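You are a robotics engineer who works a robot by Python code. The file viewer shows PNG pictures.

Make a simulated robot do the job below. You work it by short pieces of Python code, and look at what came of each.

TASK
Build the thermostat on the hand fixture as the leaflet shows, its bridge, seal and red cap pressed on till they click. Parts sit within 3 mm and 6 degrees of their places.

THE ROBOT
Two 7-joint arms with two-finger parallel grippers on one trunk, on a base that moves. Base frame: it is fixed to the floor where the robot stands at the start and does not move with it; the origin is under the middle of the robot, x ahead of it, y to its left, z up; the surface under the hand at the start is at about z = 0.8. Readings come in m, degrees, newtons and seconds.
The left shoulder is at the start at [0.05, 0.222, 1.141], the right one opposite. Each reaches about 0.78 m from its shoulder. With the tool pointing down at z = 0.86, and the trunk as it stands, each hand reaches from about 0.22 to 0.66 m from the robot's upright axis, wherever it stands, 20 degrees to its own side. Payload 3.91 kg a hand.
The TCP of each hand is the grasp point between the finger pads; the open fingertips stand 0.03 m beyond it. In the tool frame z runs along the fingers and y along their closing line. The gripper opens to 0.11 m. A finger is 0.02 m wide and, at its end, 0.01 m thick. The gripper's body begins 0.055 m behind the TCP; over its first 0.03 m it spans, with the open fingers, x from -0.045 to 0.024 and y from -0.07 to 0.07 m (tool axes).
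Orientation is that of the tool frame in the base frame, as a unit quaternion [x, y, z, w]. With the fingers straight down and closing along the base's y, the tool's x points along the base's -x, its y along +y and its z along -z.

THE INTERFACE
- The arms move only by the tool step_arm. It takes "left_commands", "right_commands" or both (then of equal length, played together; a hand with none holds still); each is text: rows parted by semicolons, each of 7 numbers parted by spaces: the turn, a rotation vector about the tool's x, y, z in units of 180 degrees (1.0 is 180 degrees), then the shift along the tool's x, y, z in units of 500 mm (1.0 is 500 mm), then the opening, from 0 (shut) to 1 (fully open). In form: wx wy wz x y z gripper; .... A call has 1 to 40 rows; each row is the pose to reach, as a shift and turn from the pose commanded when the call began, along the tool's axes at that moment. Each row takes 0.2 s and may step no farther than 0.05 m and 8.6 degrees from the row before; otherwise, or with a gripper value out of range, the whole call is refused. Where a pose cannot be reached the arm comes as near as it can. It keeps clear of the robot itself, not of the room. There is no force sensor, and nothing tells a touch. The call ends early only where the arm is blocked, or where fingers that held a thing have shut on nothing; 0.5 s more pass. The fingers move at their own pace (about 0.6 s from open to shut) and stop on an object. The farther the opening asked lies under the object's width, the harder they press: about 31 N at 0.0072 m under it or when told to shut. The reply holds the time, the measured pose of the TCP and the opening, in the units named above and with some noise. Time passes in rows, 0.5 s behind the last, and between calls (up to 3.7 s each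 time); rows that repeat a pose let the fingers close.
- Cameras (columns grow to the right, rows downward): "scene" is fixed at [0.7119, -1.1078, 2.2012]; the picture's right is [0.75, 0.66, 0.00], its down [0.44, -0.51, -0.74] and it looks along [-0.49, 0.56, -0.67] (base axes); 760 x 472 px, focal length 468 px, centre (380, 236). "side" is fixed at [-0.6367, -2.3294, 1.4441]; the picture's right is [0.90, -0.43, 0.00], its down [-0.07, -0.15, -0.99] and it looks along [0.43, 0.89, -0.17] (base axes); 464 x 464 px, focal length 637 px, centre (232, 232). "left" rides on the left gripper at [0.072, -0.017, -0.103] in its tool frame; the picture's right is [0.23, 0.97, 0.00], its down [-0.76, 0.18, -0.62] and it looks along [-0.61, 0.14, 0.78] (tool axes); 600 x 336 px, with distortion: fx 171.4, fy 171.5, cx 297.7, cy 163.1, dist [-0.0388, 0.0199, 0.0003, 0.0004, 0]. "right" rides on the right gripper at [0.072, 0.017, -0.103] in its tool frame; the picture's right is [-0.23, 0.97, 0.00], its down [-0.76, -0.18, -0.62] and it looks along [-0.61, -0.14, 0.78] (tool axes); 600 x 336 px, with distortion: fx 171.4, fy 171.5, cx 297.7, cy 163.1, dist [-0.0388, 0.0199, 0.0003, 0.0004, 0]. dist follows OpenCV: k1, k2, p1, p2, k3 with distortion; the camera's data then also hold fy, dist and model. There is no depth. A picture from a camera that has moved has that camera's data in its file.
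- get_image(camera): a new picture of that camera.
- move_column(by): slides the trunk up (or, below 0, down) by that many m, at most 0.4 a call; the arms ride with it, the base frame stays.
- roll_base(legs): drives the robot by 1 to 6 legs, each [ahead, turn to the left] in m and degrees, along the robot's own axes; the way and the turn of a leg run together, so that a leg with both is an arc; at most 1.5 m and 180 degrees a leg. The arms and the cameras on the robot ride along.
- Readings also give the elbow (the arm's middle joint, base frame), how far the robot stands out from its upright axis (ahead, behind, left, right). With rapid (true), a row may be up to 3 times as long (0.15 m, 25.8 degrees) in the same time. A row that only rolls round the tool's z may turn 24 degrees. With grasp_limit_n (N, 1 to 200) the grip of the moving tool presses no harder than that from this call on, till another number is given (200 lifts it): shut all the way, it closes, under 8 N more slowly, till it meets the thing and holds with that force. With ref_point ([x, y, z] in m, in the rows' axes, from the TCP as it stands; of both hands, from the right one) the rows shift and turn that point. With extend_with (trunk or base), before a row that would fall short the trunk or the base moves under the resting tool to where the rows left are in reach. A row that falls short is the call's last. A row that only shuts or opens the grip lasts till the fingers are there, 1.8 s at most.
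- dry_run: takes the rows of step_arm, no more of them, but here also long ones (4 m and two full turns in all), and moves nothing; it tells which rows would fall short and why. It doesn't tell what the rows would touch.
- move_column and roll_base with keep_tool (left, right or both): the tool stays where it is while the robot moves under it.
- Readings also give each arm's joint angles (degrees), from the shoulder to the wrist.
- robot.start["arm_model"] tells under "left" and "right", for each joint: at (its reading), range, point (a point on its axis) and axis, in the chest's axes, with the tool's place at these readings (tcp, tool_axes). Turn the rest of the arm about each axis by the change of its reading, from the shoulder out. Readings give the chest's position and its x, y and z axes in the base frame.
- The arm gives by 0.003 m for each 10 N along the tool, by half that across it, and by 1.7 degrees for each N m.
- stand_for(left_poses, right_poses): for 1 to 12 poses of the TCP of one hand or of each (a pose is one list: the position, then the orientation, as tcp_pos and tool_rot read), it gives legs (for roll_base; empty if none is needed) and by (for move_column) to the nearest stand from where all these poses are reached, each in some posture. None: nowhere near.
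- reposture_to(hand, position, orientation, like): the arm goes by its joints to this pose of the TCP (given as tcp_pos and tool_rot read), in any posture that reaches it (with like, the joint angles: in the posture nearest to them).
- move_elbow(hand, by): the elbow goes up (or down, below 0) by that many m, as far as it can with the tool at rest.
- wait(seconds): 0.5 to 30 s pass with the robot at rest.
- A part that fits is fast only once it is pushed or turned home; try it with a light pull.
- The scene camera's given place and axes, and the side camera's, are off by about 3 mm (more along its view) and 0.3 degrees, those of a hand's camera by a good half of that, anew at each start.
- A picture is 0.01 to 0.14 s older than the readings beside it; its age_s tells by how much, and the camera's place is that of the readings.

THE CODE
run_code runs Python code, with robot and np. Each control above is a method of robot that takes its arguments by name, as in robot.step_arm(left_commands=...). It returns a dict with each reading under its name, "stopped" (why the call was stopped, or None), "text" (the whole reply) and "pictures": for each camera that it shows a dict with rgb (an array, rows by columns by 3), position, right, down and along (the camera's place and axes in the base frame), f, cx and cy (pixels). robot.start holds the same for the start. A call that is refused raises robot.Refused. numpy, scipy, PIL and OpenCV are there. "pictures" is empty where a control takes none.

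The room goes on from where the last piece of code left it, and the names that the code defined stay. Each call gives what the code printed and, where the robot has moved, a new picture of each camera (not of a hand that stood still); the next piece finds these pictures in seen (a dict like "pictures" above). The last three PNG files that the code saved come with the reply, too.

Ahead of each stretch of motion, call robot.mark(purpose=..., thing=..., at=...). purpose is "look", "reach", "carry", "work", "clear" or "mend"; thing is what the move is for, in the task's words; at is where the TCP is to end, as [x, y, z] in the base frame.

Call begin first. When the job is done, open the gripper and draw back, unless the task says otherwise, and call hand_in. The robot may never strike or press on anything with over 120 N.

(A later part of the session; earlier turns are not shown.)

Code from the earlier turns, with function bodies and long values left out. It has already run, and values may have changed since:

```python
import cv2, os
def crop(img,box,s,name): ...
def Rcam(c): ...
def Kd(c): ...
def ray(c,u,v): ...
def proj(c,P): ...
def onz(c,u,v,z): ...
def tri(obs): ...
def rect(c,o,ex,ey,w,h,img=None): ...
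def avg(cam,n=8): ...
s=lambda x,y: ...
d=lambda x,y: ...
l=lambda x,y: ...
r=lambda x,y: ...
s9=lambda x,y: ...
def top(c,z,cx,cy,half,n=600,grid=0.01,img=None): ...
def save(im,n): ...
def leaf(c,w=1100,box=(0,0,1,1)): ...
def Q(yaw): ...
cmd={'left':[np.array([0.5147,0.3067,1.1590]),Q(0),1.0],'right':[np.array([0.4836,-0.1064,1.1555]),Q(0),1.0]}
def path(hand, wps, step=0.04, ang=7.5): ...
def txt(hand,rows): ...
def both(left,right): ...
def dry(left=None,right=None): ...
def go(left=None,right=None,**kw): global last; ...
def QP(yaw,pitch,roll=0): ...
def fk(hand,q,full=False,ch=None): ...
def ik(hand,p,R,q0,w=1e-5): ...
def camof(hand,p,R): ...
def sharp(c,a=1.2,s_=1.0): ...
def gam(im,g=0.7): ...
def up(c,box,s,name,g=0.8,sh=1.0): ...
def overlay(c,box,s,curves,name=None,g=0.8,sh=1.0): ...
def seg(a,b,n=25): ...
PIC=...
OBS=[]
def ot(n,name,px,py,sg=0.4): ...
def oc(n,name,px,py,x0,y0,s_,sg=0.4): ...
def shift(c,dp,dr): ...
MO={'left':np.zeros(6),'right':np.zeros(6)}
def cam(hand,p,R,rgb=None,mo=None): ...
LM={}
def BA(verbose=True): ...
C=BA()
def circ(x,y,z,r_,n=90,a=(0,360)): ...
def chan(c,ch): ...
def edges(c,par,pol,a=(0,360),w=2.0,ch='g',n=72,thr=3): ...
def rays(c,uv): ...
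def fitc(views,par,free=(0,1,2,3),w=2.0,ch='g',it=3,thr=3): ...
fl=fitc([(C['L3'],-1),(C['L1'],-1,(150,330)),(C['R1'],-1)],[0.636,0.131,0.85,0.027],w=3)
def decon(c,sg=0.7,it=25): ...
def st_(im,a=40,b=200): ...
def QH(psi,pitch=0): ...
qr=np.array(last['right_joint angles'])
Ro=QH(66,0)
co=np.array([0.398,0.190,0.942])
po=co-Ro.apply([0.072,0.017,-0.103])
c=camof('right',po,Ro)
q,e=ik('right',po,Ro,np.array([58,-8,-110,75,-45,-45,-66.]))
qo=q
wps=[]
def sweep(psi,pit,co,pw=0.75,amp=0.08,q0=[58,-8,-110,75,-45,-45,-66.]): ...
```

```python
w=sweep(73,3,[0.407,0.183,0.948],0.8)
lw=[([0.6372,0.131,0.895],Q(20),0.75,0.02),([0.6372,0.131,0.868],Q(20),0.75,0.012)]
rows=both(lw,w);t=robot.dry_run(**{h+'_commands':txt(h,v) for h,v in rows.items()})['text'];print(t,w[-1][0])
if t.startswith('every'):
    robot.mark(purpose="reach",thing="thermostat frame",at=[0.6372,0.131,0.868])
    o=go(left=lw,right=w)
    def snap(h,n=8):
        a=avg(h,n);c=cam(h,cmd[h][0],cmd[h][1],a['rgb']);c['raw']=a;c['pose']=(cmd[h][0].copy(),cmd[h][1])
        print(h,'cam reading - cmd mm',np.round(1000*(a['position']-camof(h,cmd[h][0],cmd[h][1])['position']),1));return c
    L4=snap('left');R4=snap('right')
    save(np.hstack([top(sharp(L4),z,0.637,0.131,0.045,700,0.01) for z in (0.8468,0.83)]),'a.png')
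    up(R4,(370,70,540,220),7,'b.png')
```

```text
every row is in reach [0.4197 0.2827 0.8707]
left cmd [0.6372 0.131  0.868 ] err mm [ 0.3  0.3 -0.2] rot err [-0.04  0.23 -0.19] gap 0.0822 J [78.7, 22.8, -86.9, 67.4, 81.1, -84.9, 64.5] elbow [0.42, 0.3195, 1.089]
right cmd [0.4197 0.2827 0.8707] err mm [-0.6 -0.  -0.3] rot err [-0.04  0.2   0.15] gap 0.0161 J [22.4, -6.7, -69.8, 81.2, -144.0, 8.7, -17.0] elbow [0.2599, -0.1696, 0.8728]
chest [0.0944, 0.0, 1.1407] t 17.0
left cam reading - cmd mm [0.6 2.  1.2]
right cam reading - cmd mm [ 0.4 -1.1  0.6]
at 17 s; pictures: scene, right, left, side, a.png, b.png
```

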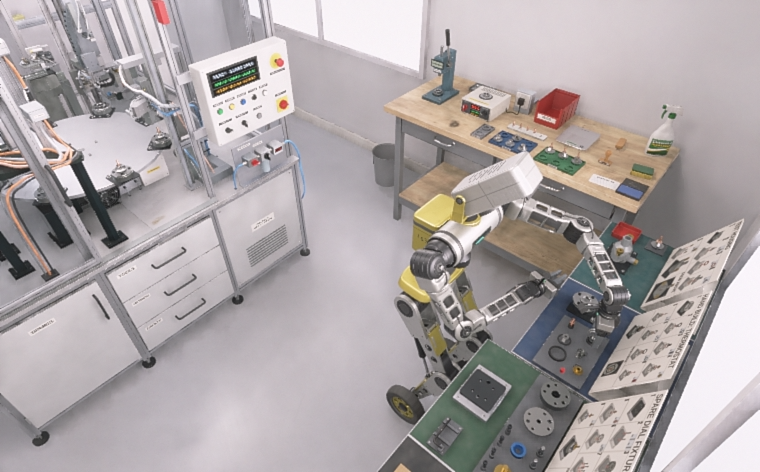

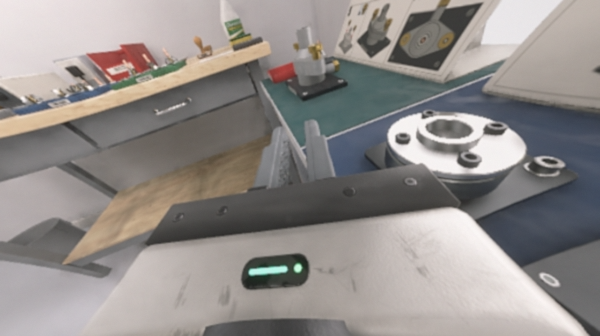

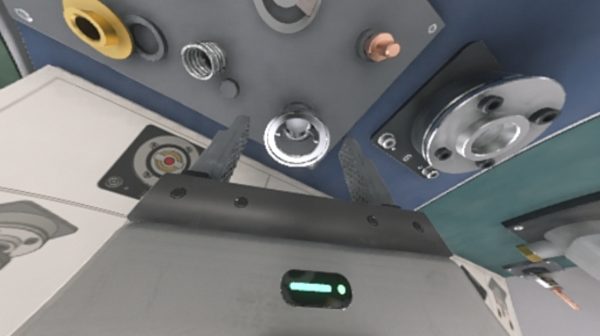

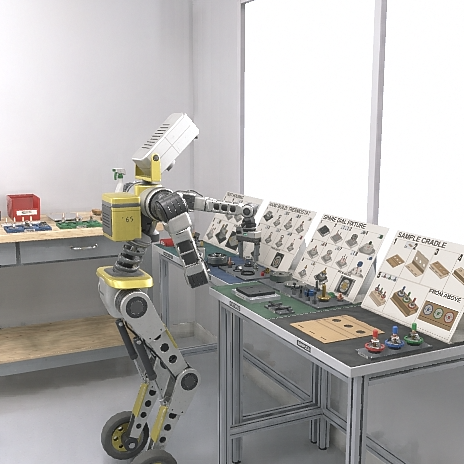

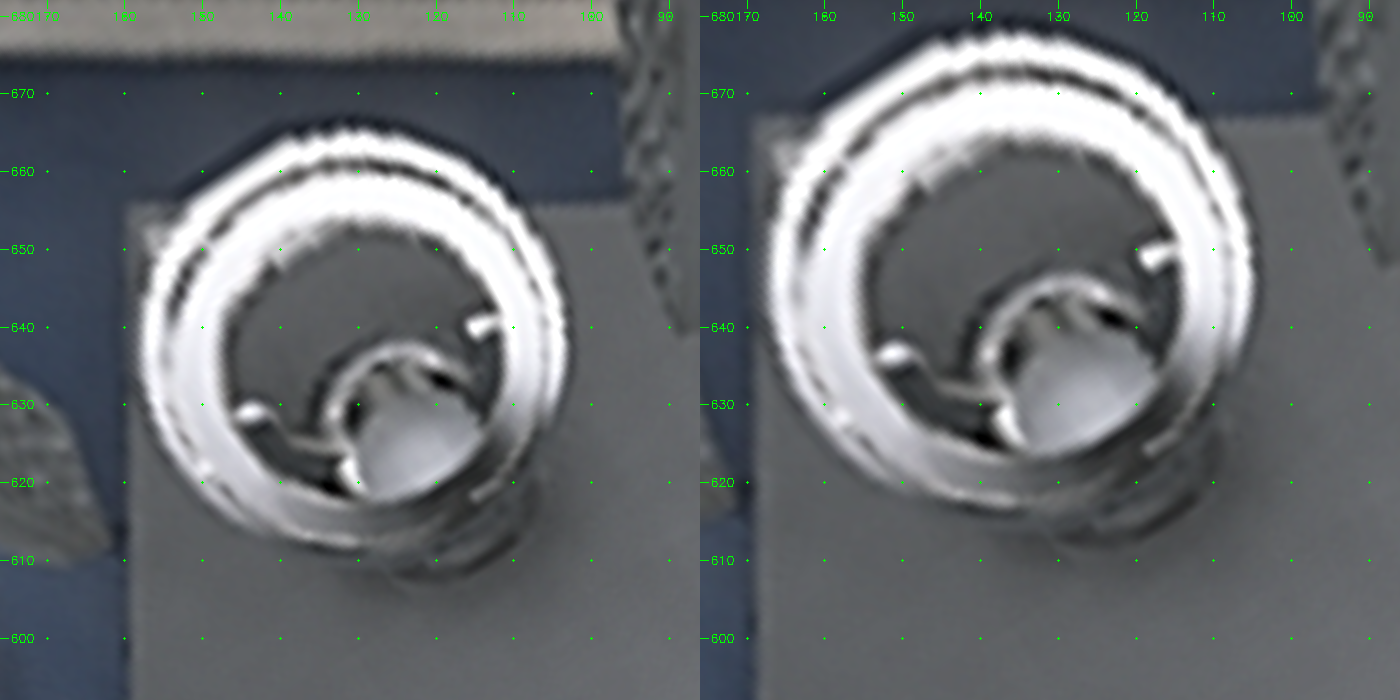

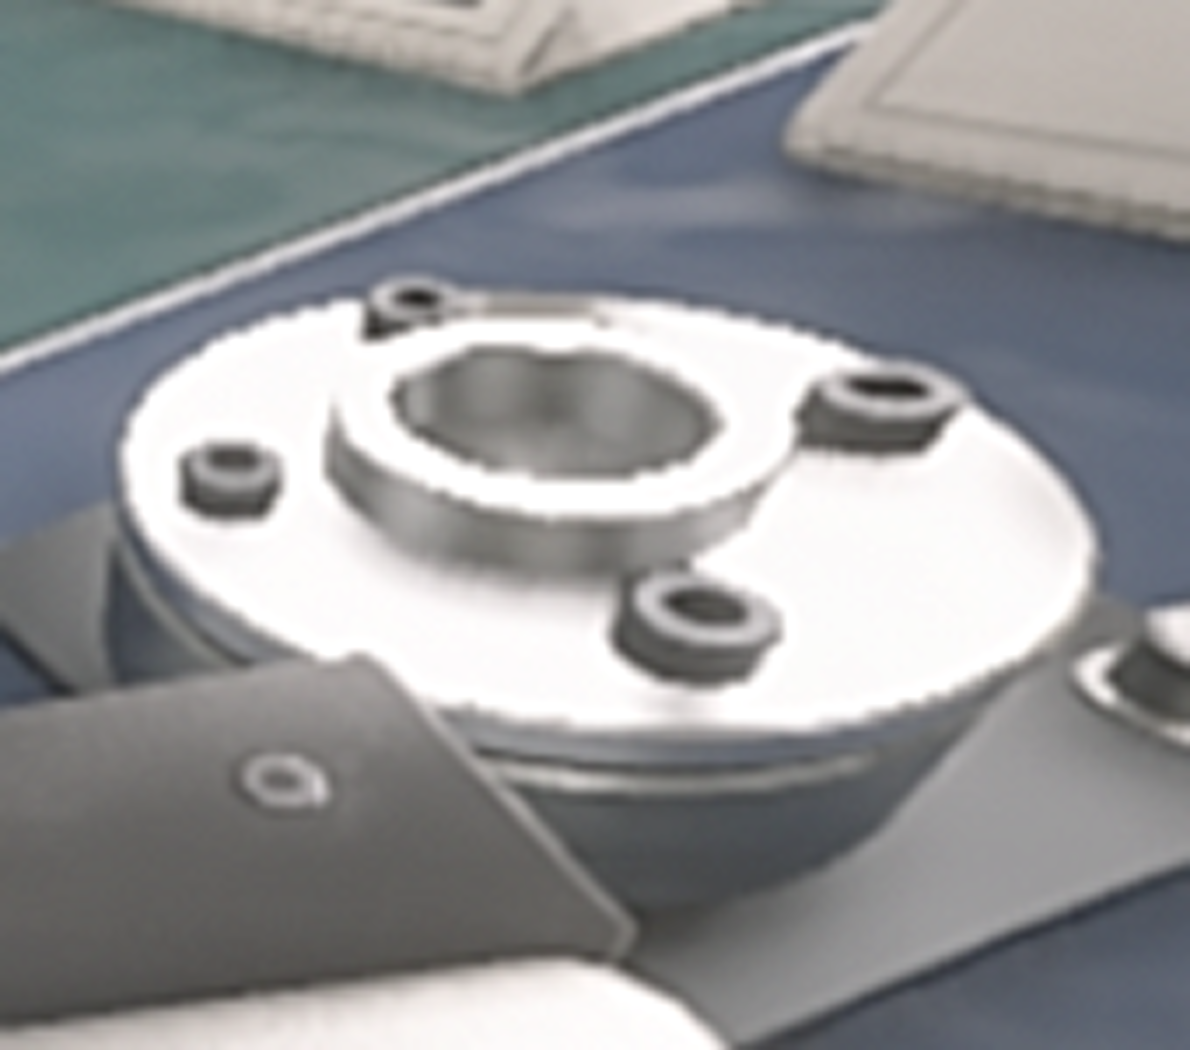

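```python
def patches(c,names,half=0.008,n=200):
    return np.hstack([gam(top(sharp(c),LM[k][2],LM[k][0],LM[k][1],half,n,None)) for k in names])
def cross(im,n=200):
    im=im.copy()
    for y in range(n//2,im.shape[0],n):
        for x in range(n//2,im.shape[1],n): cv2.drawMarker(im,(x,y),(0,255,0),0,10,1)
    return im
N=['s0','s1','s2','s3','rA','rC','vh']
save(cross(np.vstack([patches(c,N) for c in (C['L3'],L4,R4)])),'a.png')
up(L4,(55,0,255,110),7,'b.png')
up(L4,(250,0,420,175),7,'c.png')
```

```text
at 17 s; pictures: a.png, b.png, c.png
```

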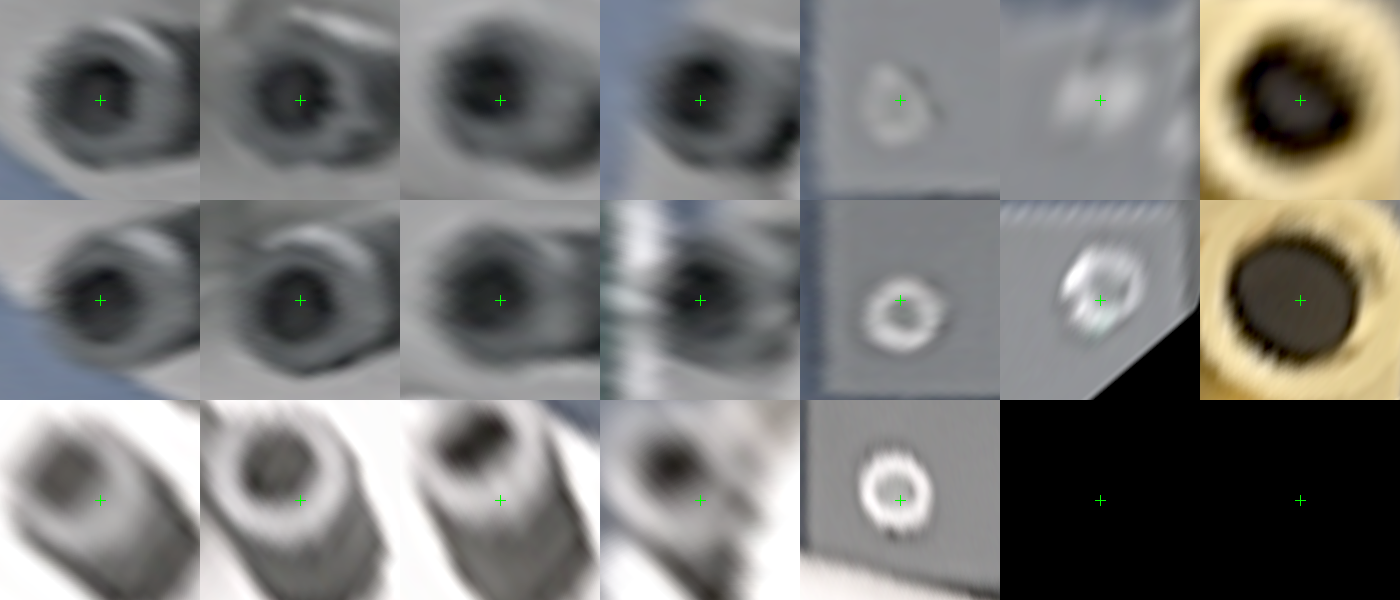

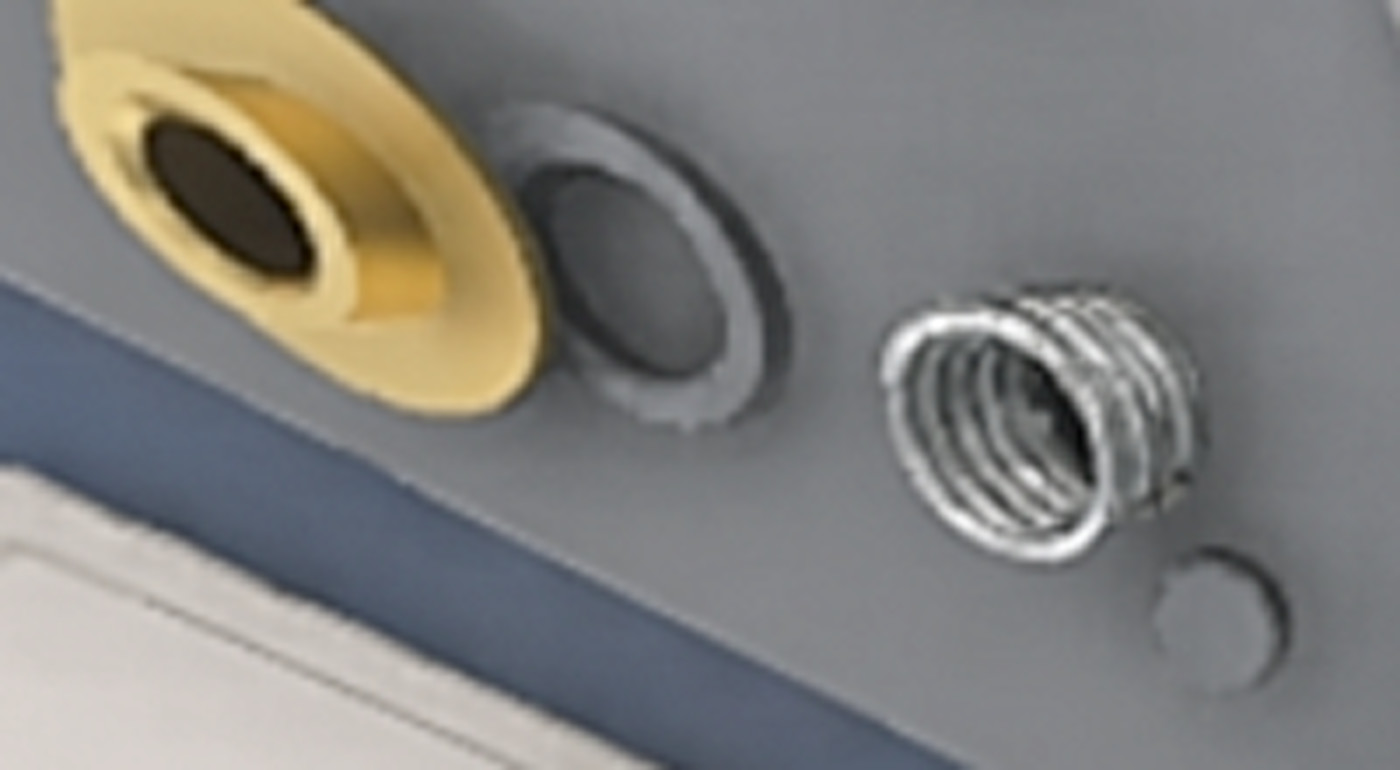

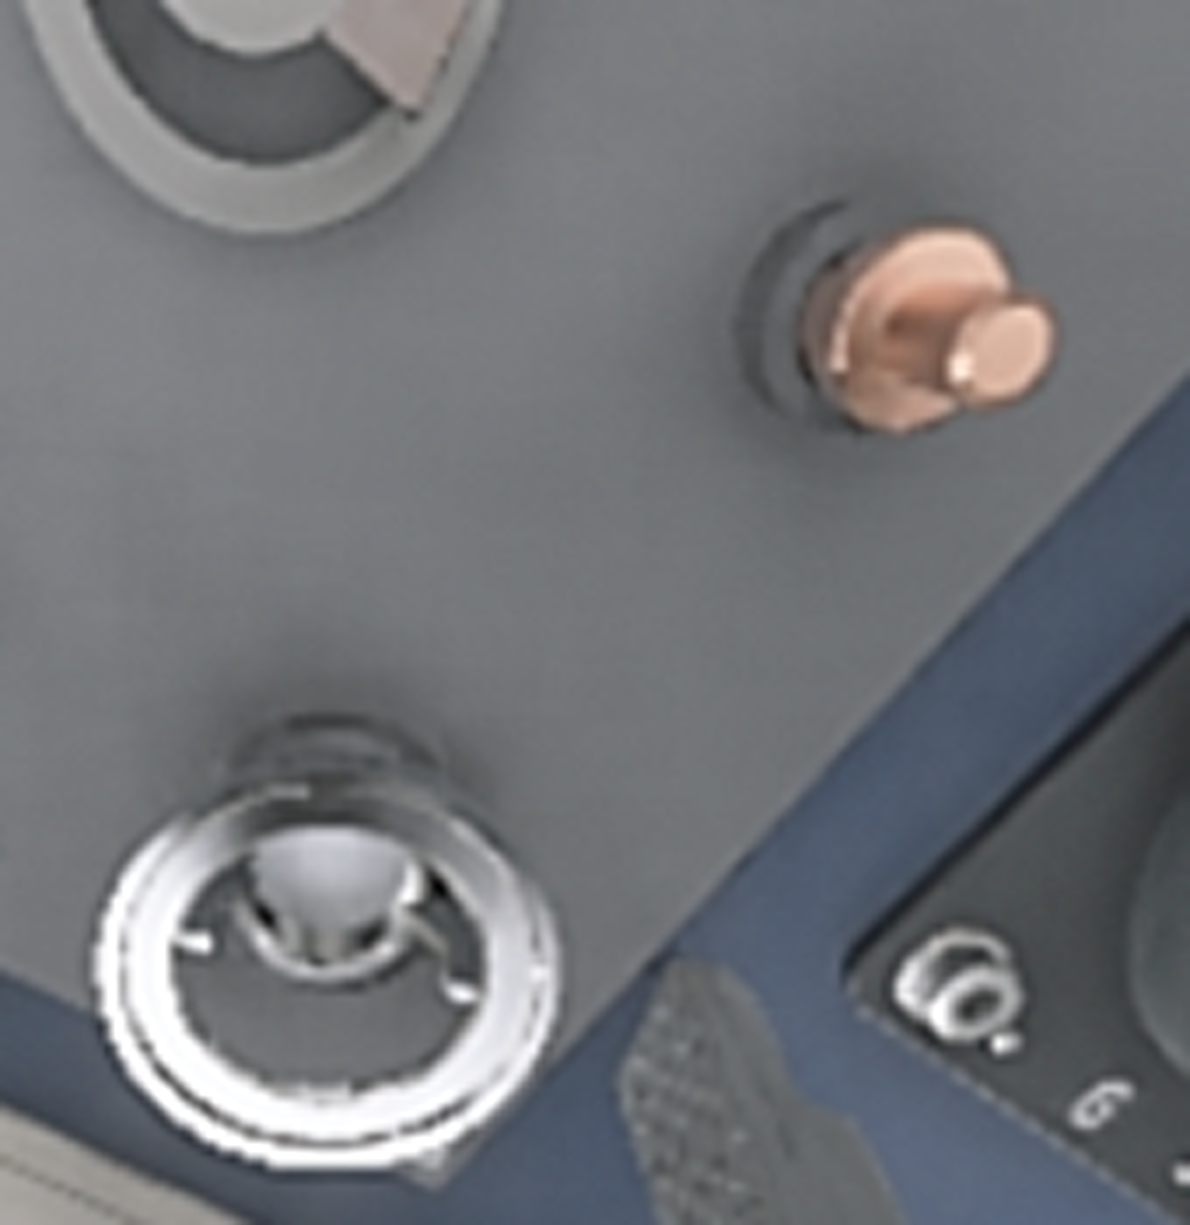

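```python
def op(n,c,names,pix,half=0.008,N_=200,sg=0.3):
    for i,(k,p) in enumerate(zip(names,pix)):
        if p is None: continue
        P_=LM[k]+[-(p[1]%N_-N_/2)*2*half/N_,-(p[0]%N_-N_/2)*2*half/N_,0]
        OBS[:]=[o_ for o_ in OBS if not(o_[0]==n and o_[1]==k)]; OBS.append((n,k,proj(c,P_),sg))
PIC['L4']=('left',L4,*L4['pose']);PIC['R4']=('right',R4,*R4['pose'])
op('L3',C['L3'],N,[(100,97),(293,96),(488,85),(697,90),(897,106),(1100,97),None])
op('L4',L4,N,[(100,305),(297,305),(488,293),(695,293),(904,315),(1103,288),(1297,296)])
op('R4',R4,N,[(64,470),(280,465),(474,437),(672,467),(895,491),None,None])
oc('L4','cu',1003,350,250,0,7)
OBS[:]=[o_ for o_ in OBS if not(o_[1]=='cu' and o_[0] in('L0',))]
C=BA()
L3c,L4c,R4c=C['L3'],C['L4'],C['R4']
print('pocket');pk=fitc([(R4c,1),(L3c,0,(180,360)),(L4c,0,(180,360))],[0.5467,0.268,0.847,0.0145])
print('plate');fitc([(R4c,-1,(-110,160)),(L3c,-1,(60,160)),(L4c,-1,(130,230))],[0.5467,0.268,0.839,0.044],w=3)
print('flange');fl=fitc([(L3c,-1),(L4c,-1,(-90,10),(80,160)),(C['L1'],-1,(150,330)),(C['R1'],-1)],fl)
print('valve disc');vd=fitc([(L3c,-1,(0,270)),(L4c,-1,(-30,160)),(C['R1'],-1),(C['S'],-1)],[0.650,-0.022,0.819,0.0165],ch='y',w=3)
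print('valve hole');vh=fitc([(L3c,1),(L4c,1),(C['R1'],1)],[0.650,-0.0224,0.828,0.005])
save(np.hstack([top(sharp(c),pk[2],pk[0],pk[1],0.03,500,0.01) for c in (L3c,L4c,R4c)]),'a.png')
save(np.vstack([np.hstack([top(sharp(c),z,0.635,0.04,0.03,370,0.01) for c in (L3c,L4c,C['L1'],C['S'])]) for z in (0.806,0.836)]),'b.png')
```

```text
cost 48.037211229090516 278
[[  0.74   0.55   1.12  -0.24  -1.63  -0.72]
 [ -1.02   0.24  -2.4   -2.51  -1.91  -0.15]
 [  2.02  -2.81   1.33   1.62  -1.92  -0.34]
 [  0.51  -0.47  -0.66  -3.38   0.72  -2.78]
 [  9.69  29.03  22.71 -64.54  24.6   45.09]]
sd [0.23 0.22 0.48 1.39 1.57 1.64 0.24 0.22 0.48 1.39 1.62 1.55]
[[ 0.18 -0.14  0.    0.12 -0.42  0.15]
 [-0.03  0.03 -0.    0.6   0.23 -0.14]
 [-0.12 -0.13  0.16 -1.59  0.06  1.85]
 [ 0.03  0.01  0.1   0.78 -0.3  -0.44]
 [-0.06  0.11 -0.04  0.44  0.4  -0.28]
 [-0.08  0.12  0.05 -0.1  -0.3  -1.42]
 [ 0.05  0.03 -0.3  -0.1   0.17  0.71]]
FL [0.6823 0.1826 0.8077] [('L3', 0.1), ('L1', 0.1), ('S', 0.2)]
NL [0.5124 0.182  0.808 ] [('L3', 0.2), ('L1', 0.1), ('R1', 0.4), ('R0', 0.4), ('L0', 0.1), ('S', 0.8), ('D', 0.3)]
bh [0.5604 0.0733 0.8288] [('L3', 0.2), ('L1', 0.1), ('R1', 0.4), ('L0', 0.4), ('S', 0.3), ('D', 0.5)]
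cu [0.5524 0.142  0.8532] [('L3', 1.0), ('L1', 0.8), ('R1', 0.7), ('R0', 0.7), ('S', 0.2), ('D', 0.2), ('L4', 0.1)]
rA [0.5192 0.1756 0.807 ] [('R0', 1.2), ('L0', 1.6), ('L3', 0.4), ('L4', 0.2), ('R4', 0.1)]
rB [0.6761 0.1763 0.8071] [('L3', 0.1), ('L0', 0.2)]
rC [ 0.6773 -0.0707  0.8063] [('R1', 0.2), ('R0', 0.1), ('L0', 0.5), ('L3', 0.1), ('L4', 0.1)]
red [ 0.6107 -0.052   0.8205] [('L3', 0.1), ('L1', 0.1), ('R1', 0.5), ('R0', 0.1), ('L0', 0.2), ('S', 0.2), ('D', 0.2)]
s0 [0.5162 0.2816 0.845 ] [('L1', 0.1), ('R1', 0.2), ('L0', 0.2), ('R0', 0.5), ('S', 0.4), ('L3', 0.1), ('L4', 0.1), ('R4', 0.5)]
s1 [0.5327 0.2373 0.8447] [('L1', 0.1), ('R1', 0.1), ('L0', 0.4), ('R0', 0.1), ('S', 0.4), ('L3', 0.2), ('L4', 0.1), ('R4', 0.0)]
s2 [0.5771 0.2535 0.8452] [('L1', 0.3), ('R1', 0.6), ('L0', 0.6), ('R0', 0.5), ('S', 0.2), ('L3', 0.2), ('L4', 0.2), ('R4', 0.1)]
s3 [0.561  0.2983 0.8451] [('L1', 0.8), ('R1', 0.4), ('L0', 0.5), ('R0', 0.3), ('S', 0.2), ('L3', 0.0), ('L4', 0.3), ('R4', 0.2)]
vh [ 0.65   -0.0223  0.8288] [('L3', 0.1), ('L1', 0.4), ('R1', 0.1), ('R0', 0.1), ('L0', 0.4), ('S', 0.3), ('D', 0.1), ('L4', 0.1)]
pocket
  fit mm [546.97 267.49 847.45  14.99] n 202 med px 0.24
plate
  fit mm [546.96 267.87 838.85  44.84] n 182 med px 0.16
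flange
  fit mm [638.02 130.99 846.85  27.45] n 355 med px 0.22
valve disc
  fit mm [649.92 -22.38 819.75  16.81] n 288 med px 0.19
valve hole
  fit mm [648.97 -20.72 830.45   5.32] n 211 med px 0.23
at 17 s; pictures: a.png, b.png
```

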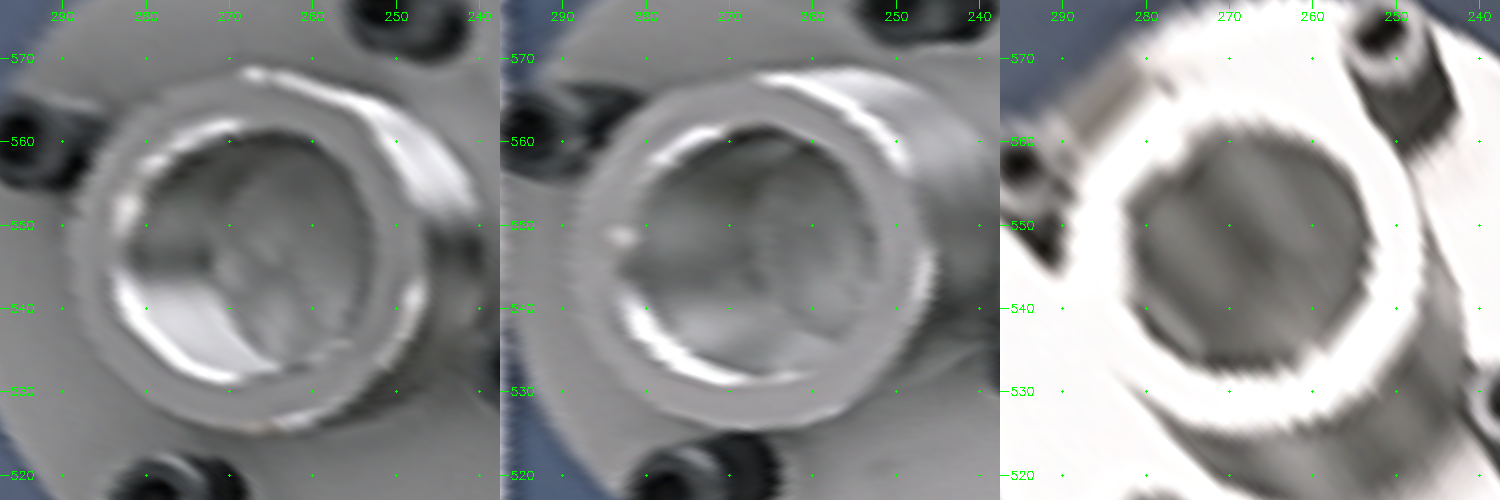

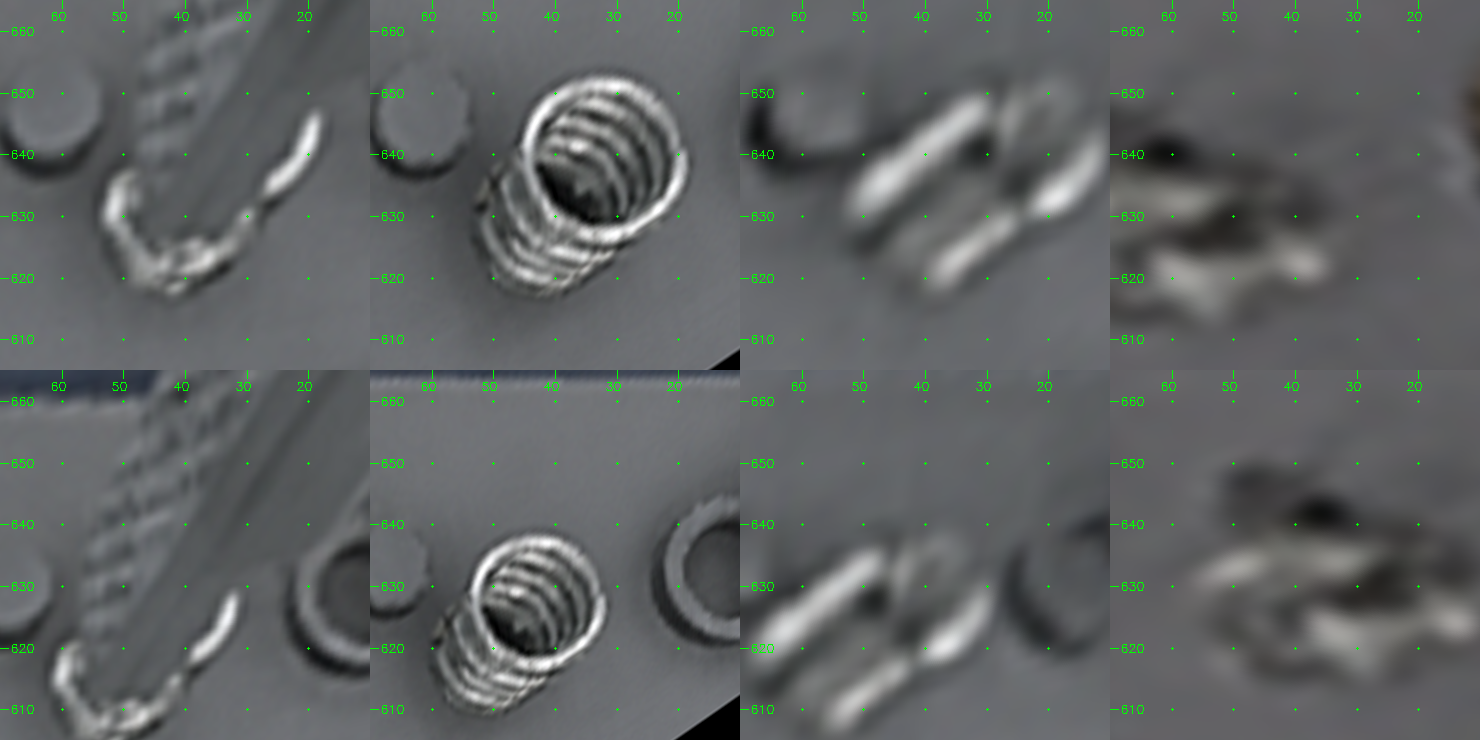

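```python
F=np.array([0.5469,0.2677])
robot.mark(purpose="reach",thing="thermostat frame",at=[0.6378,0.131,0.868])
o=go(left=[([0.6378,0.1311,0.868],Q(20.3),0.55),(None,None,0.0),(None,None,0.0)],grasp_limit_n=20)
if o['left_finger_gap']>0.045:
    robot.mark(purpose="carry",thing="thermostat frame",at=[*F,0.900])
    o=go(left=[([0.6378,0.1311,0.885],None,0,0.009),([0.632,0.140,0.922],Q(18),0,0.02),([0.553,0.258,0.927],Q(1),0,0.03),([*F,0.916],Q(0),0,0.008)])
    L5=snap('left');R5=snap('right')
    R5c=dict(R4c);R5c['rgb']=R5['rgb']
    def virt(c,target,half,n=600,g=0.8,sh=0.8,curves=(),img=None):
        # upright view on the vertical plane through target that faces the camera
        d_=np.array(target)-c['position'];d_[2]=0;d_/=np.linalg.norm(d_);ex=np.array([d_[1],-d_[0],0]);st=2*half/n;o_=np.array(target)-ex*half+[0,0,half]
        im=gam(rect(sharp(c,sh),o_,ex*st,[0,0,-st],n,n),g).copy()
        for z in np.arange(np.ceil((target[2]-half)/0.005)*0.005,target[2]+half,0.005):
            v=int(round((o_[2]-z)/st));cv2.circle(im,(n//2,v),1,(0,200,0),-1)
            if round(z*1000)%10==0:
                cv2.putText(im,'%.0f'%(z*1000),(2,v+4),0,0.4,(0,200,0),1)
                for k in range(-4,5): cv2.circle(im,(int(round(n/2+k*0.01/st)),v),1,(0,200,0),-1)
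        cols=[(255,0,0),(0,120,255),(255,0,255),(255,200,0),(0,255,255)]
        for i,P_ in enumerate(curves):
            rr=P_-c['position'];X=c['position']+rr*(((np.array(target)-c['position'])@d_)/(rr@d_))[:,None]-o_
            for a,b in zip(X@ex/st,-X[:,2]/st): cv2.circle(im,(int(round(a)),int(round(b))),1,cols[i%5],-1)
        return im
    dz=0.916-0.868
    cv=[circ(*F,0.8475,0.015,40),circ(*F,0.806+dz,0.014,40),circ(*F,0.8468+dz,0.027,60)]
    save(np.hstack([virt(R5c,[*F,0.875],0.05,750,curves=cv),top(sharp(L5),0.8468+dz,*F,0.05,750)]),'a.png')
    save(cross(np.vstack([patches(c,N[:5]) for c in (L5,R5c)])),'b.png')
```

```text
left cmd [0.6378 0.1311 0.868 ] err mm [-0.3  0.1 -0.2] rot err [-0.13  0.09 -0.02] gap 0.0534 J [78.6, 22.8, -86.9, 67.4, 81.0, -84.9, 64.9] elbow [0.42, 0.3195, 1.089]
chest [0.0944, 0.0, 1.1407] t 18.6
left cmd [0.5469 0.2677 0.916 ] err mm [-0.9 -0.8 -0.5] rot err [ 0.11  0.11 -0.11] gap 0.0534 J [80.8, 55.2, -84.4, 100.2, 84.4, -89.2, 44.6] elbow [0.3299, 0.4562, 1.1125]
chest [0.0932, -0.0004, 1.1407] t 21.3
left cam reading - cmd mm [-0.5  0.   0.3]
right cam reading - cmd mm [ 0.7 -1.5  0.8]
at 21 s; pictures: scene, left, side, a.png, b.png
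```

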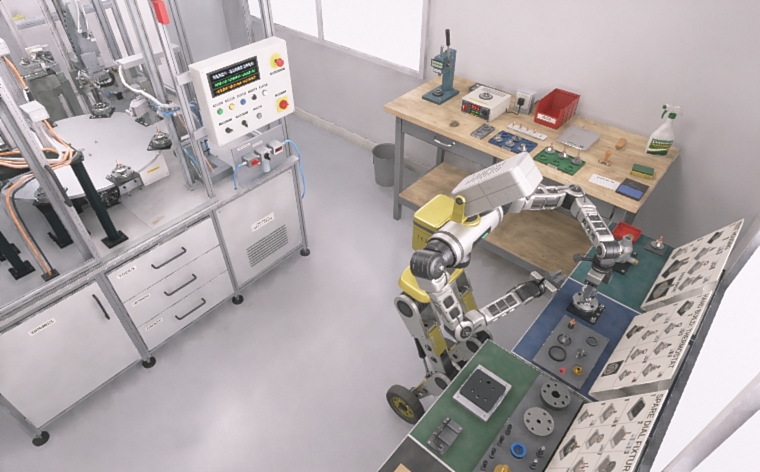

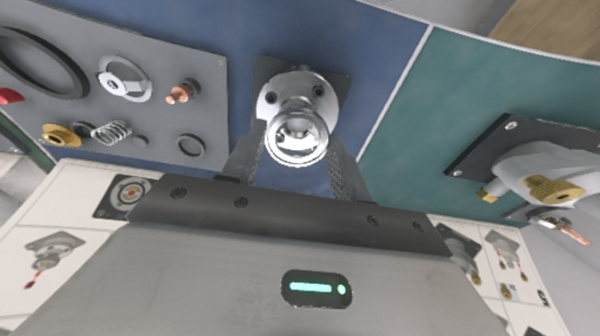

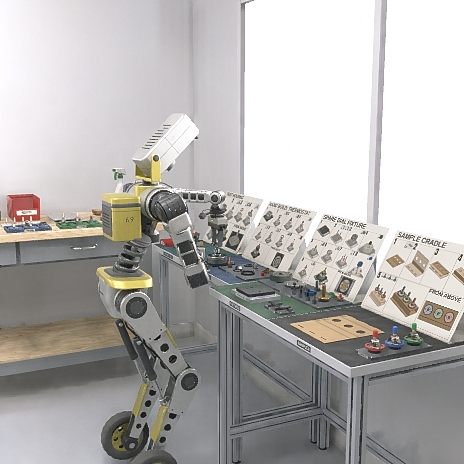

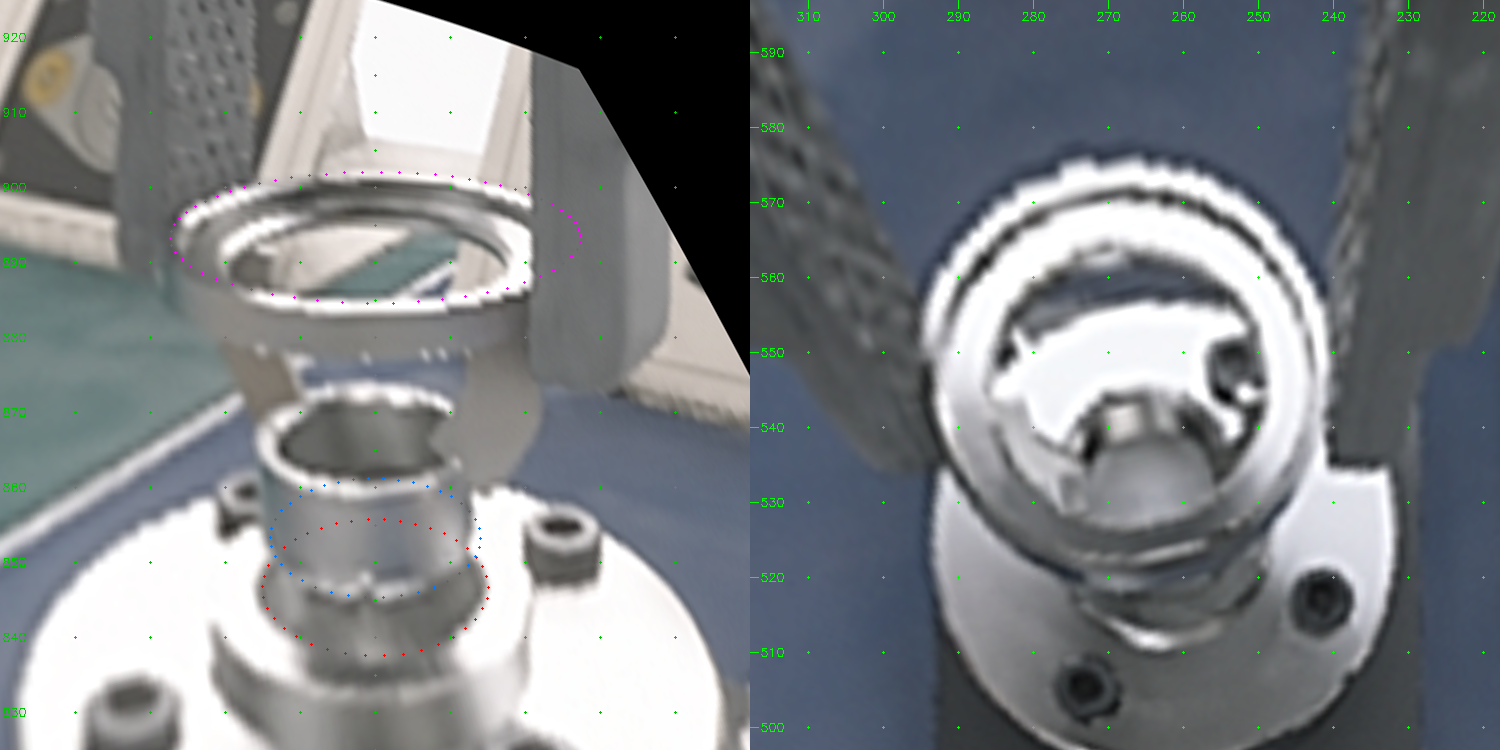

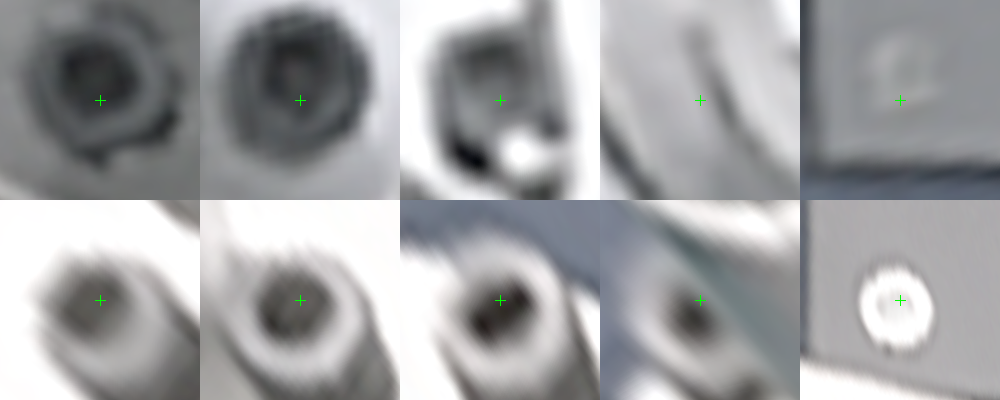

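```python
import io,contextlib
def q_(f,*a,**k):
    with contextlib.redirect_stdout(io.StringIO()): return f(*a,**k)
def blob(c,k,half=0.006,n=120):
    im=top(c,LM[k][2],LM[k][0],LM[k][1],half*2,n*2,None).astype(np.float32).mean(2);im=np.log(im+10)
    yy,xx=np.mgrid[-40:41,-40:41];rr=np.hypot(xx,yy)*0.1
    ker=(rr<2.3)/np.sum(rr<2.3)-((rr>2.7)&(rr<3.7))/np.sum((rr>2.7)&(rr<3.7))
    v=cv2.filter2D(im,-1,ker.astype(np.float32))[n-35:n+36,n-35:n+36];i,j=np.unravel_index(v.argmin(),v.shape)
    return np.array([-(i-35),-(j-35)])*1e-4
def regL(c,ks=('s0','s1')):
    e=np.array([blob(c,k) for k in ks]);print('left view offsets mm',np.round(e*1000,1).tolist());m=e.mean(0)
    c2=shift(c,-np.r_[m,0],np.zeros(3));c2['off']=-m;return c2
def regR(n=8):
    a=avg('right',n);c=dict(R4c);c['rgb']=a['rgb'];E=[]
    for k in ('s0','s1'):
        A=top(R4c,LM[k][2],*LM[k][:2],0.005,100,None).astype(np.float32).mean(2);B=top(c,LM[k][2],*LM[k][:2],0.009,180,None).astype(np.float32).mean(2)
        v=cv2.matchTemplate(B,A,cv2.TM_CCOEFF_NORMED);i,j=np.unravel_index(v.argmax(),v.shape);E.append([-(i-40)*1e-4,-(j-40)*1e-4,v.max()])
    E=np.array(E);print('right view offsets mm',np.round(E*[1000,1000,1],2).tolist());ok=E[:,2]>0.85
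    if ok.any(): regR.m=E[ok,:2].mean(0)
    return shift(c,-np.r_[regR.m,0],np.zeros(3))
L5c=regL(L5);R5c=regR()
print('plate',end='');fitc([(L5c,-1,(120,260))],[*F,0.83885,0.04484],free=(0,1))
print('plate',end='');fitc([(L5c,-1,(120,260))],[*F,0.83885,0.04484],free=(0,1,2))
print('pocket R',end='');fitc([(R5c,1,(140,290))],[*F,0.8475,0.015],free=(0,1))
print('flange',end='');f5=fitc([(L5c,-1,(-80,80)),(R5c,-1,(180,260)),(R5c,-1,(50,100))],[F[0]-0.002,F[1],0.8948,0.027])
print('flange L only',end='');fitc([(L5c,-1,(-80,80))],[F[0]-0.002,F[1],0.8948,0.027],free=(0,1,3))
cv=[circ(*F,0.8475,0.015,40),circ(*f5[:2],0.854,0.014,40),circ(*f5,60),circ(*f5[:2],0.867,0.014,40)]
def topc(c,z,x,y,half,n,curves=(),g=0.85):
    im=gam(top(sharp(c,0.8),z,x,y,half,n),g);st=2*half/n;cols=[(255,0,0),(0,120,255),(255,0,255),(255,200,0),(0,255,255)]
    for i,P_ in enumerate(curves):
        rr=P_-c['position'];X=c['position']+rr*((z-c['position'][2])/rr[:,2])[:,None]
        for a,b in zip((y+half-X[:,1])/st,(x+half-X[:,0])/st): cv2.circle(im,(int(round(a)),int(round(b))),1,cols[i%5],-1)
    return im
save(np.hstack([virt(R5c,[*F,0.868],0.036,750,curves=cv),topc(L5c,0.87,F[0]+0.005,F[1],0.042,750,cv)]),'a.png')
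```

```text
left view offsets mm [[2.0, 0.3], [3.5, 0.5]]
right view offsets mm [[-0.4, 0.1, 0.99], [-0.6, 0.3, 0.99]]
plate  fit mm [544.85 267.32 838.85  44.84] n 58 med px 0.16
plate  fit mm [544.92 267.37 837.64  44.84] n 58 med px 0.13
pocket R  fit mm [546.52 267.67 847.5   15.  ] n 48 med px 0.14
flange  fit mm [545.44 267.48 894.51  27.36] n 189 med px 0.27
flange L only  fit mm [545.15 267.46 894.8   27.37] n 72 med px 0.22
at 21 s; pictures: a.png
```

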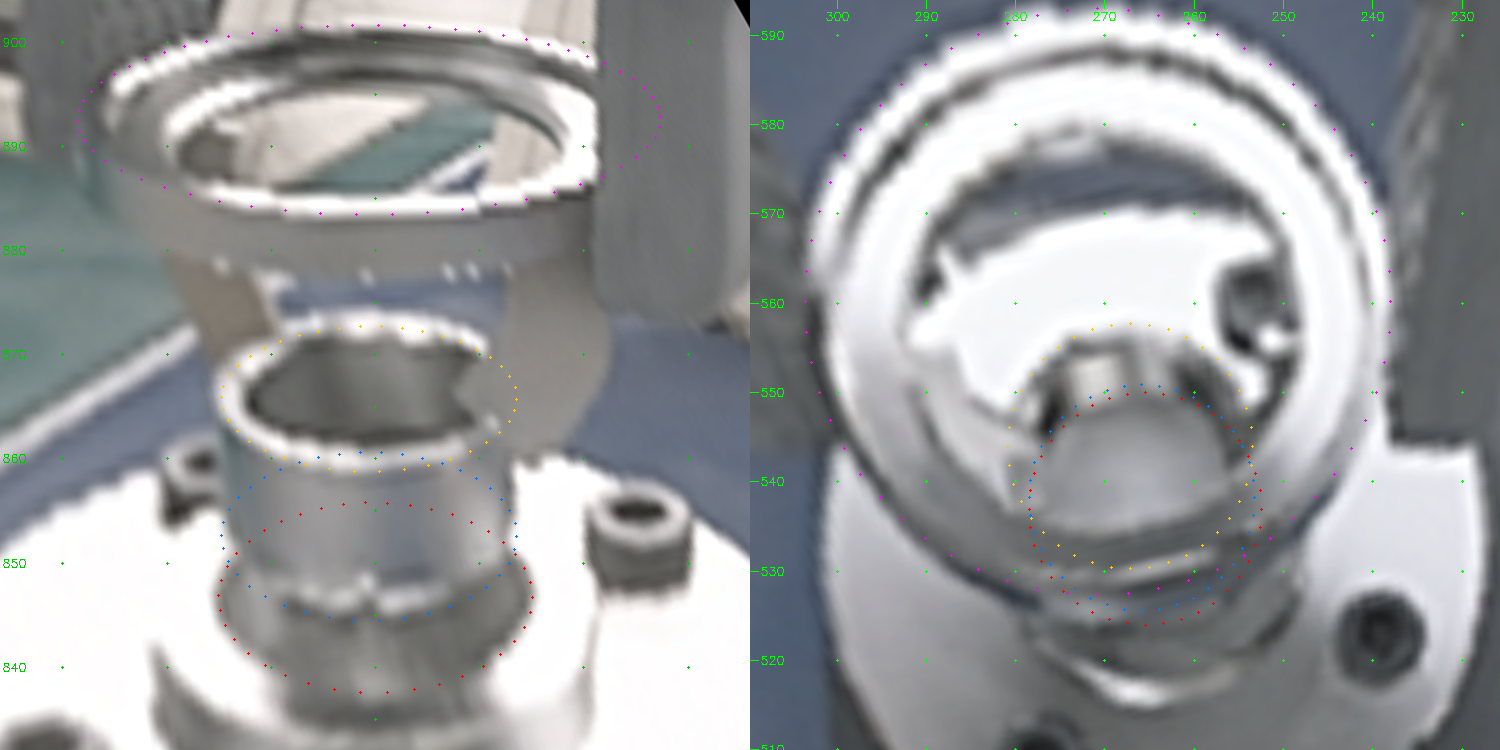

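```python
T=np.array([0.5481,0.2676])
robot.mark(purpose="carry",thing="thermostat frame",at=[*T,0.899])
o=go(left=[([*T,0.913],None,0),([*T,0.899],None,0,0.003)])
L6=snap('left');R6=regR()
cv=[circ(*F,0.8475,0.015,40),circ(*F,0.8505,0.014,40),circ(*F,0.878,0.027,60)]
save(np.hstack([virt(R6,[*F,0.862],0.036,750,curves=cv),topc(L6,0.87,F[0]+0.005,F[1],0.042,750,cv)]),'a.png')
save(cross(np.vstack([patches(c,N[:5]) for c in (L6,R6)])),'b.png')
```

```text
left cmd [0.5481 0.2676 0.899 ] err mm [-0.4 -0.1 -0.5] rot err [ 0.  0. -0.] gap 0.0534 J [78.9, 54.9, -84.9, 99.3, 83.0, -87.1, 44.3] elbow [0.3267, 0.4532, 1.1053]
chest [0.093, -0.0003, 1.1407] t 23.0
left cam reading - cmd mm [-0.3  2.   0.1]
right view offsets mm [[-0.5, -0.2, 0.98], [-0.9, 0.0, 0.9]]
at 23 s; pictures: scene, left, side, a.png, b.png
```

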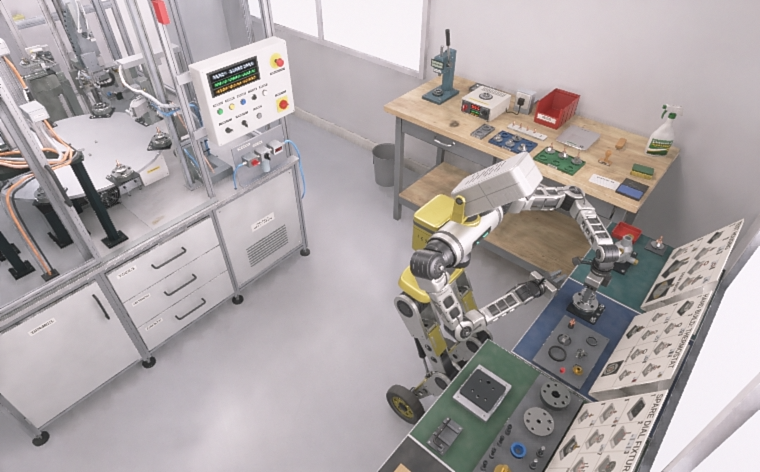

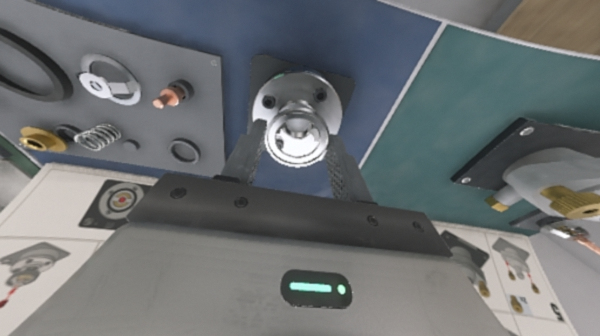

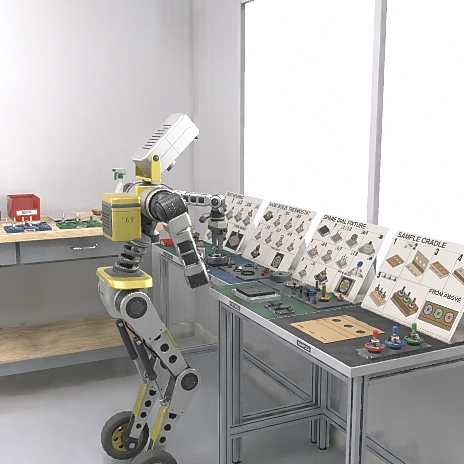

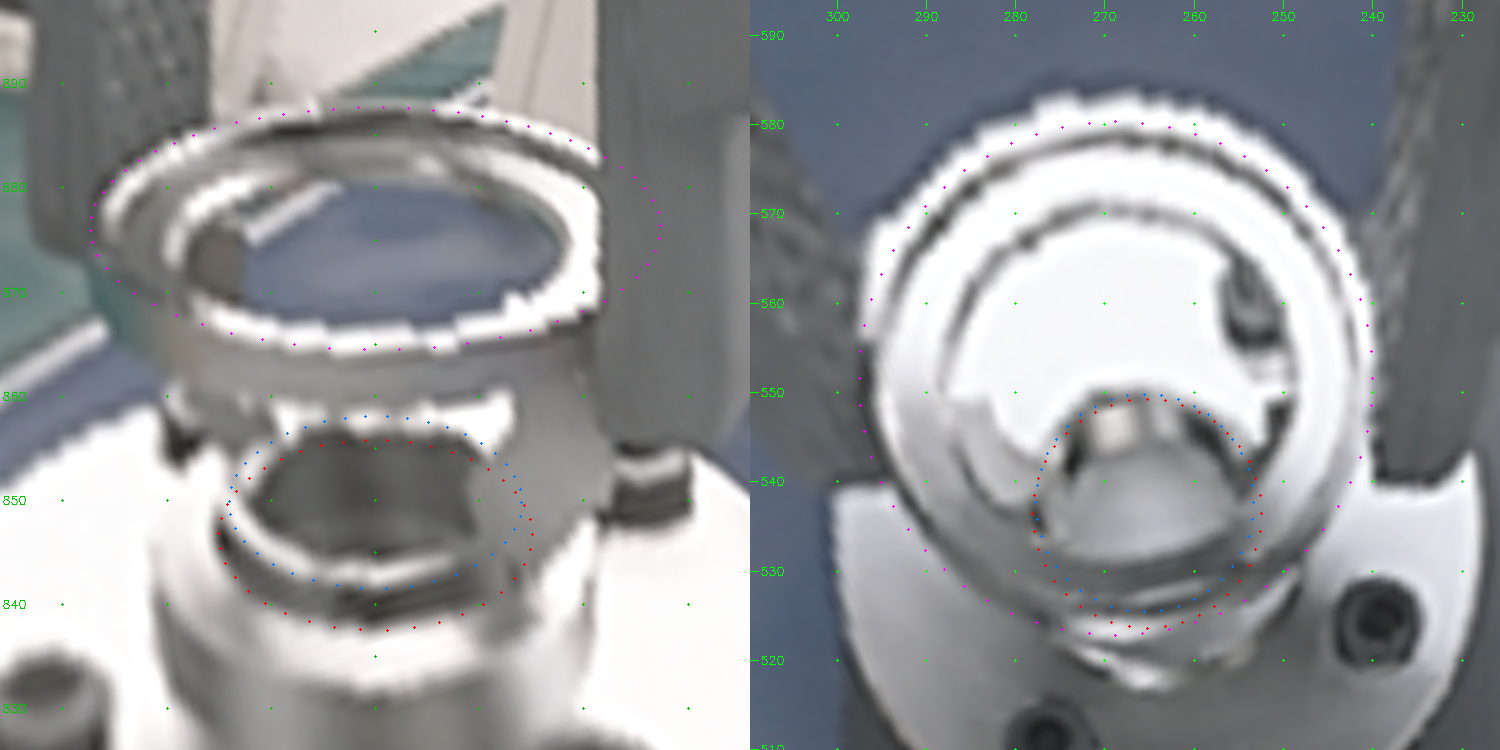

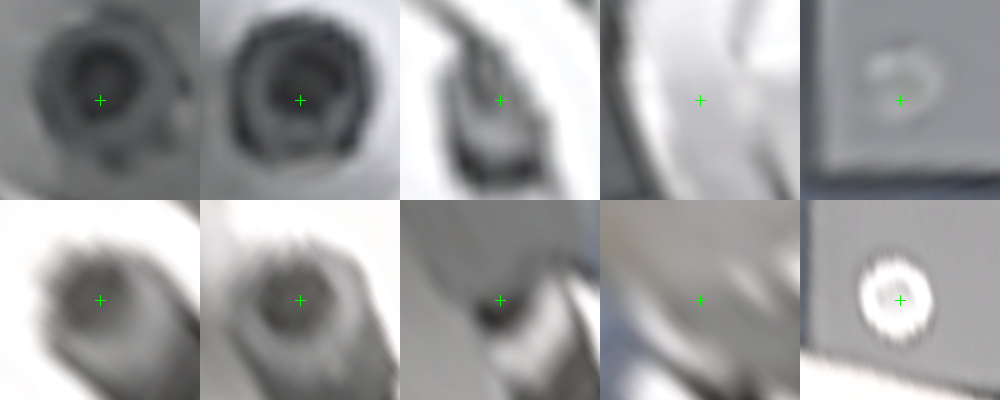

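```python
PIC['L5']=('left',L5,L5['pose'][0]+[-0.0015,0,0],L5['pose'][1]);PIC['L6']=('left',L6,L6['pose'][0]+[-0.0012,0,0],L6['pose'][1])
op('L5',L5,N[:5],[(97,76),(295,72),None,None,(900,70)]);op('L6',L6,N[:5],[(105,83),(301,86),None,None,(902,81)])
C=BA(False);L3c,L4c,R4c,L5c,L6c=[C[k] for k in('L3','L4','R4','L5','L6')]
print(MO,{k:LM[k] for k in N})
print('pocket');pk=fitc([(R4c,1),(L3c,0,(180,360)),(L4c,0,(180,360))],[0.5467,0.268,0.847,0.0145])
print('valve disc');vd=fitc([(L3c,-1,(0,270)),(L4c,-1,(-30,160)),(L5c,-1,(20,200)),(L6c,-1,(20,200))],vd,ch='y')
sp=[0.6285,0.0415]
cv=[circ(*sp,0.807,0.0105,30),circ(*sp,0.833,0.0105,30)]
save(np.hstack([virt(c,[*sp,0.82],0.028,500,curves=cv) for c in (L4c,L5c,L6c)]),'a.png')
cv=[circ(*vd,40),circ(*vd[:2],0.8288,0.0085,30),circ(*vd[:2],0.806,0.0085,30)]
save(np.hstack([virt(c,[*vd[:2],0.82],0.028,500,curves=cv) for c in (L4c,L5c,L6c)]),'b.png')
cu=LM['cu'];cv=[circ(*cu,0.004,20),circ(*cu[:2],0.833,0.008,30),circ(*cu[:2],0.806,0.006,30)]
save(np.hstack([virt(c,[*cu[:2],0.83],0.036,500,curves=cv) for c in (C['D'],L5c,L6c)]),'c.png')
```

```text
{'left': array([ 0.0008,  0.0006,  0.0012, -0.0004, -0.0018, -0.0002]), 'right': array([-0.001 ,  0.0003, -0.0023, -0.0025, -0.0022, -0.0001])} {'s0': array([0.5164, 0.2816, 0.845 ]), 's1': array([0.5328, 0.2374, 0.8447]), 's2': array([0.5773, 0.2536, 0.8451]), 's3': array([0.5611, 0.2984, 0.845 ]), 'rA': array([0.5194, 0.1757, 0.8071]), 'rC': array([ 0.6773, -0.0707,  0.8062]), 'vh': array([ 0.65  , -0.0223,  0.8288])}
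pocket
  fit mm [547.1  267.55 847.42  15.  ] n 203 med px 0.24
valve disc
  fit mm [649.17 -21.38 821.08  16.67] n 258 med px 0.23
at 23 s; pictures: a.png, b.png, c.png
```

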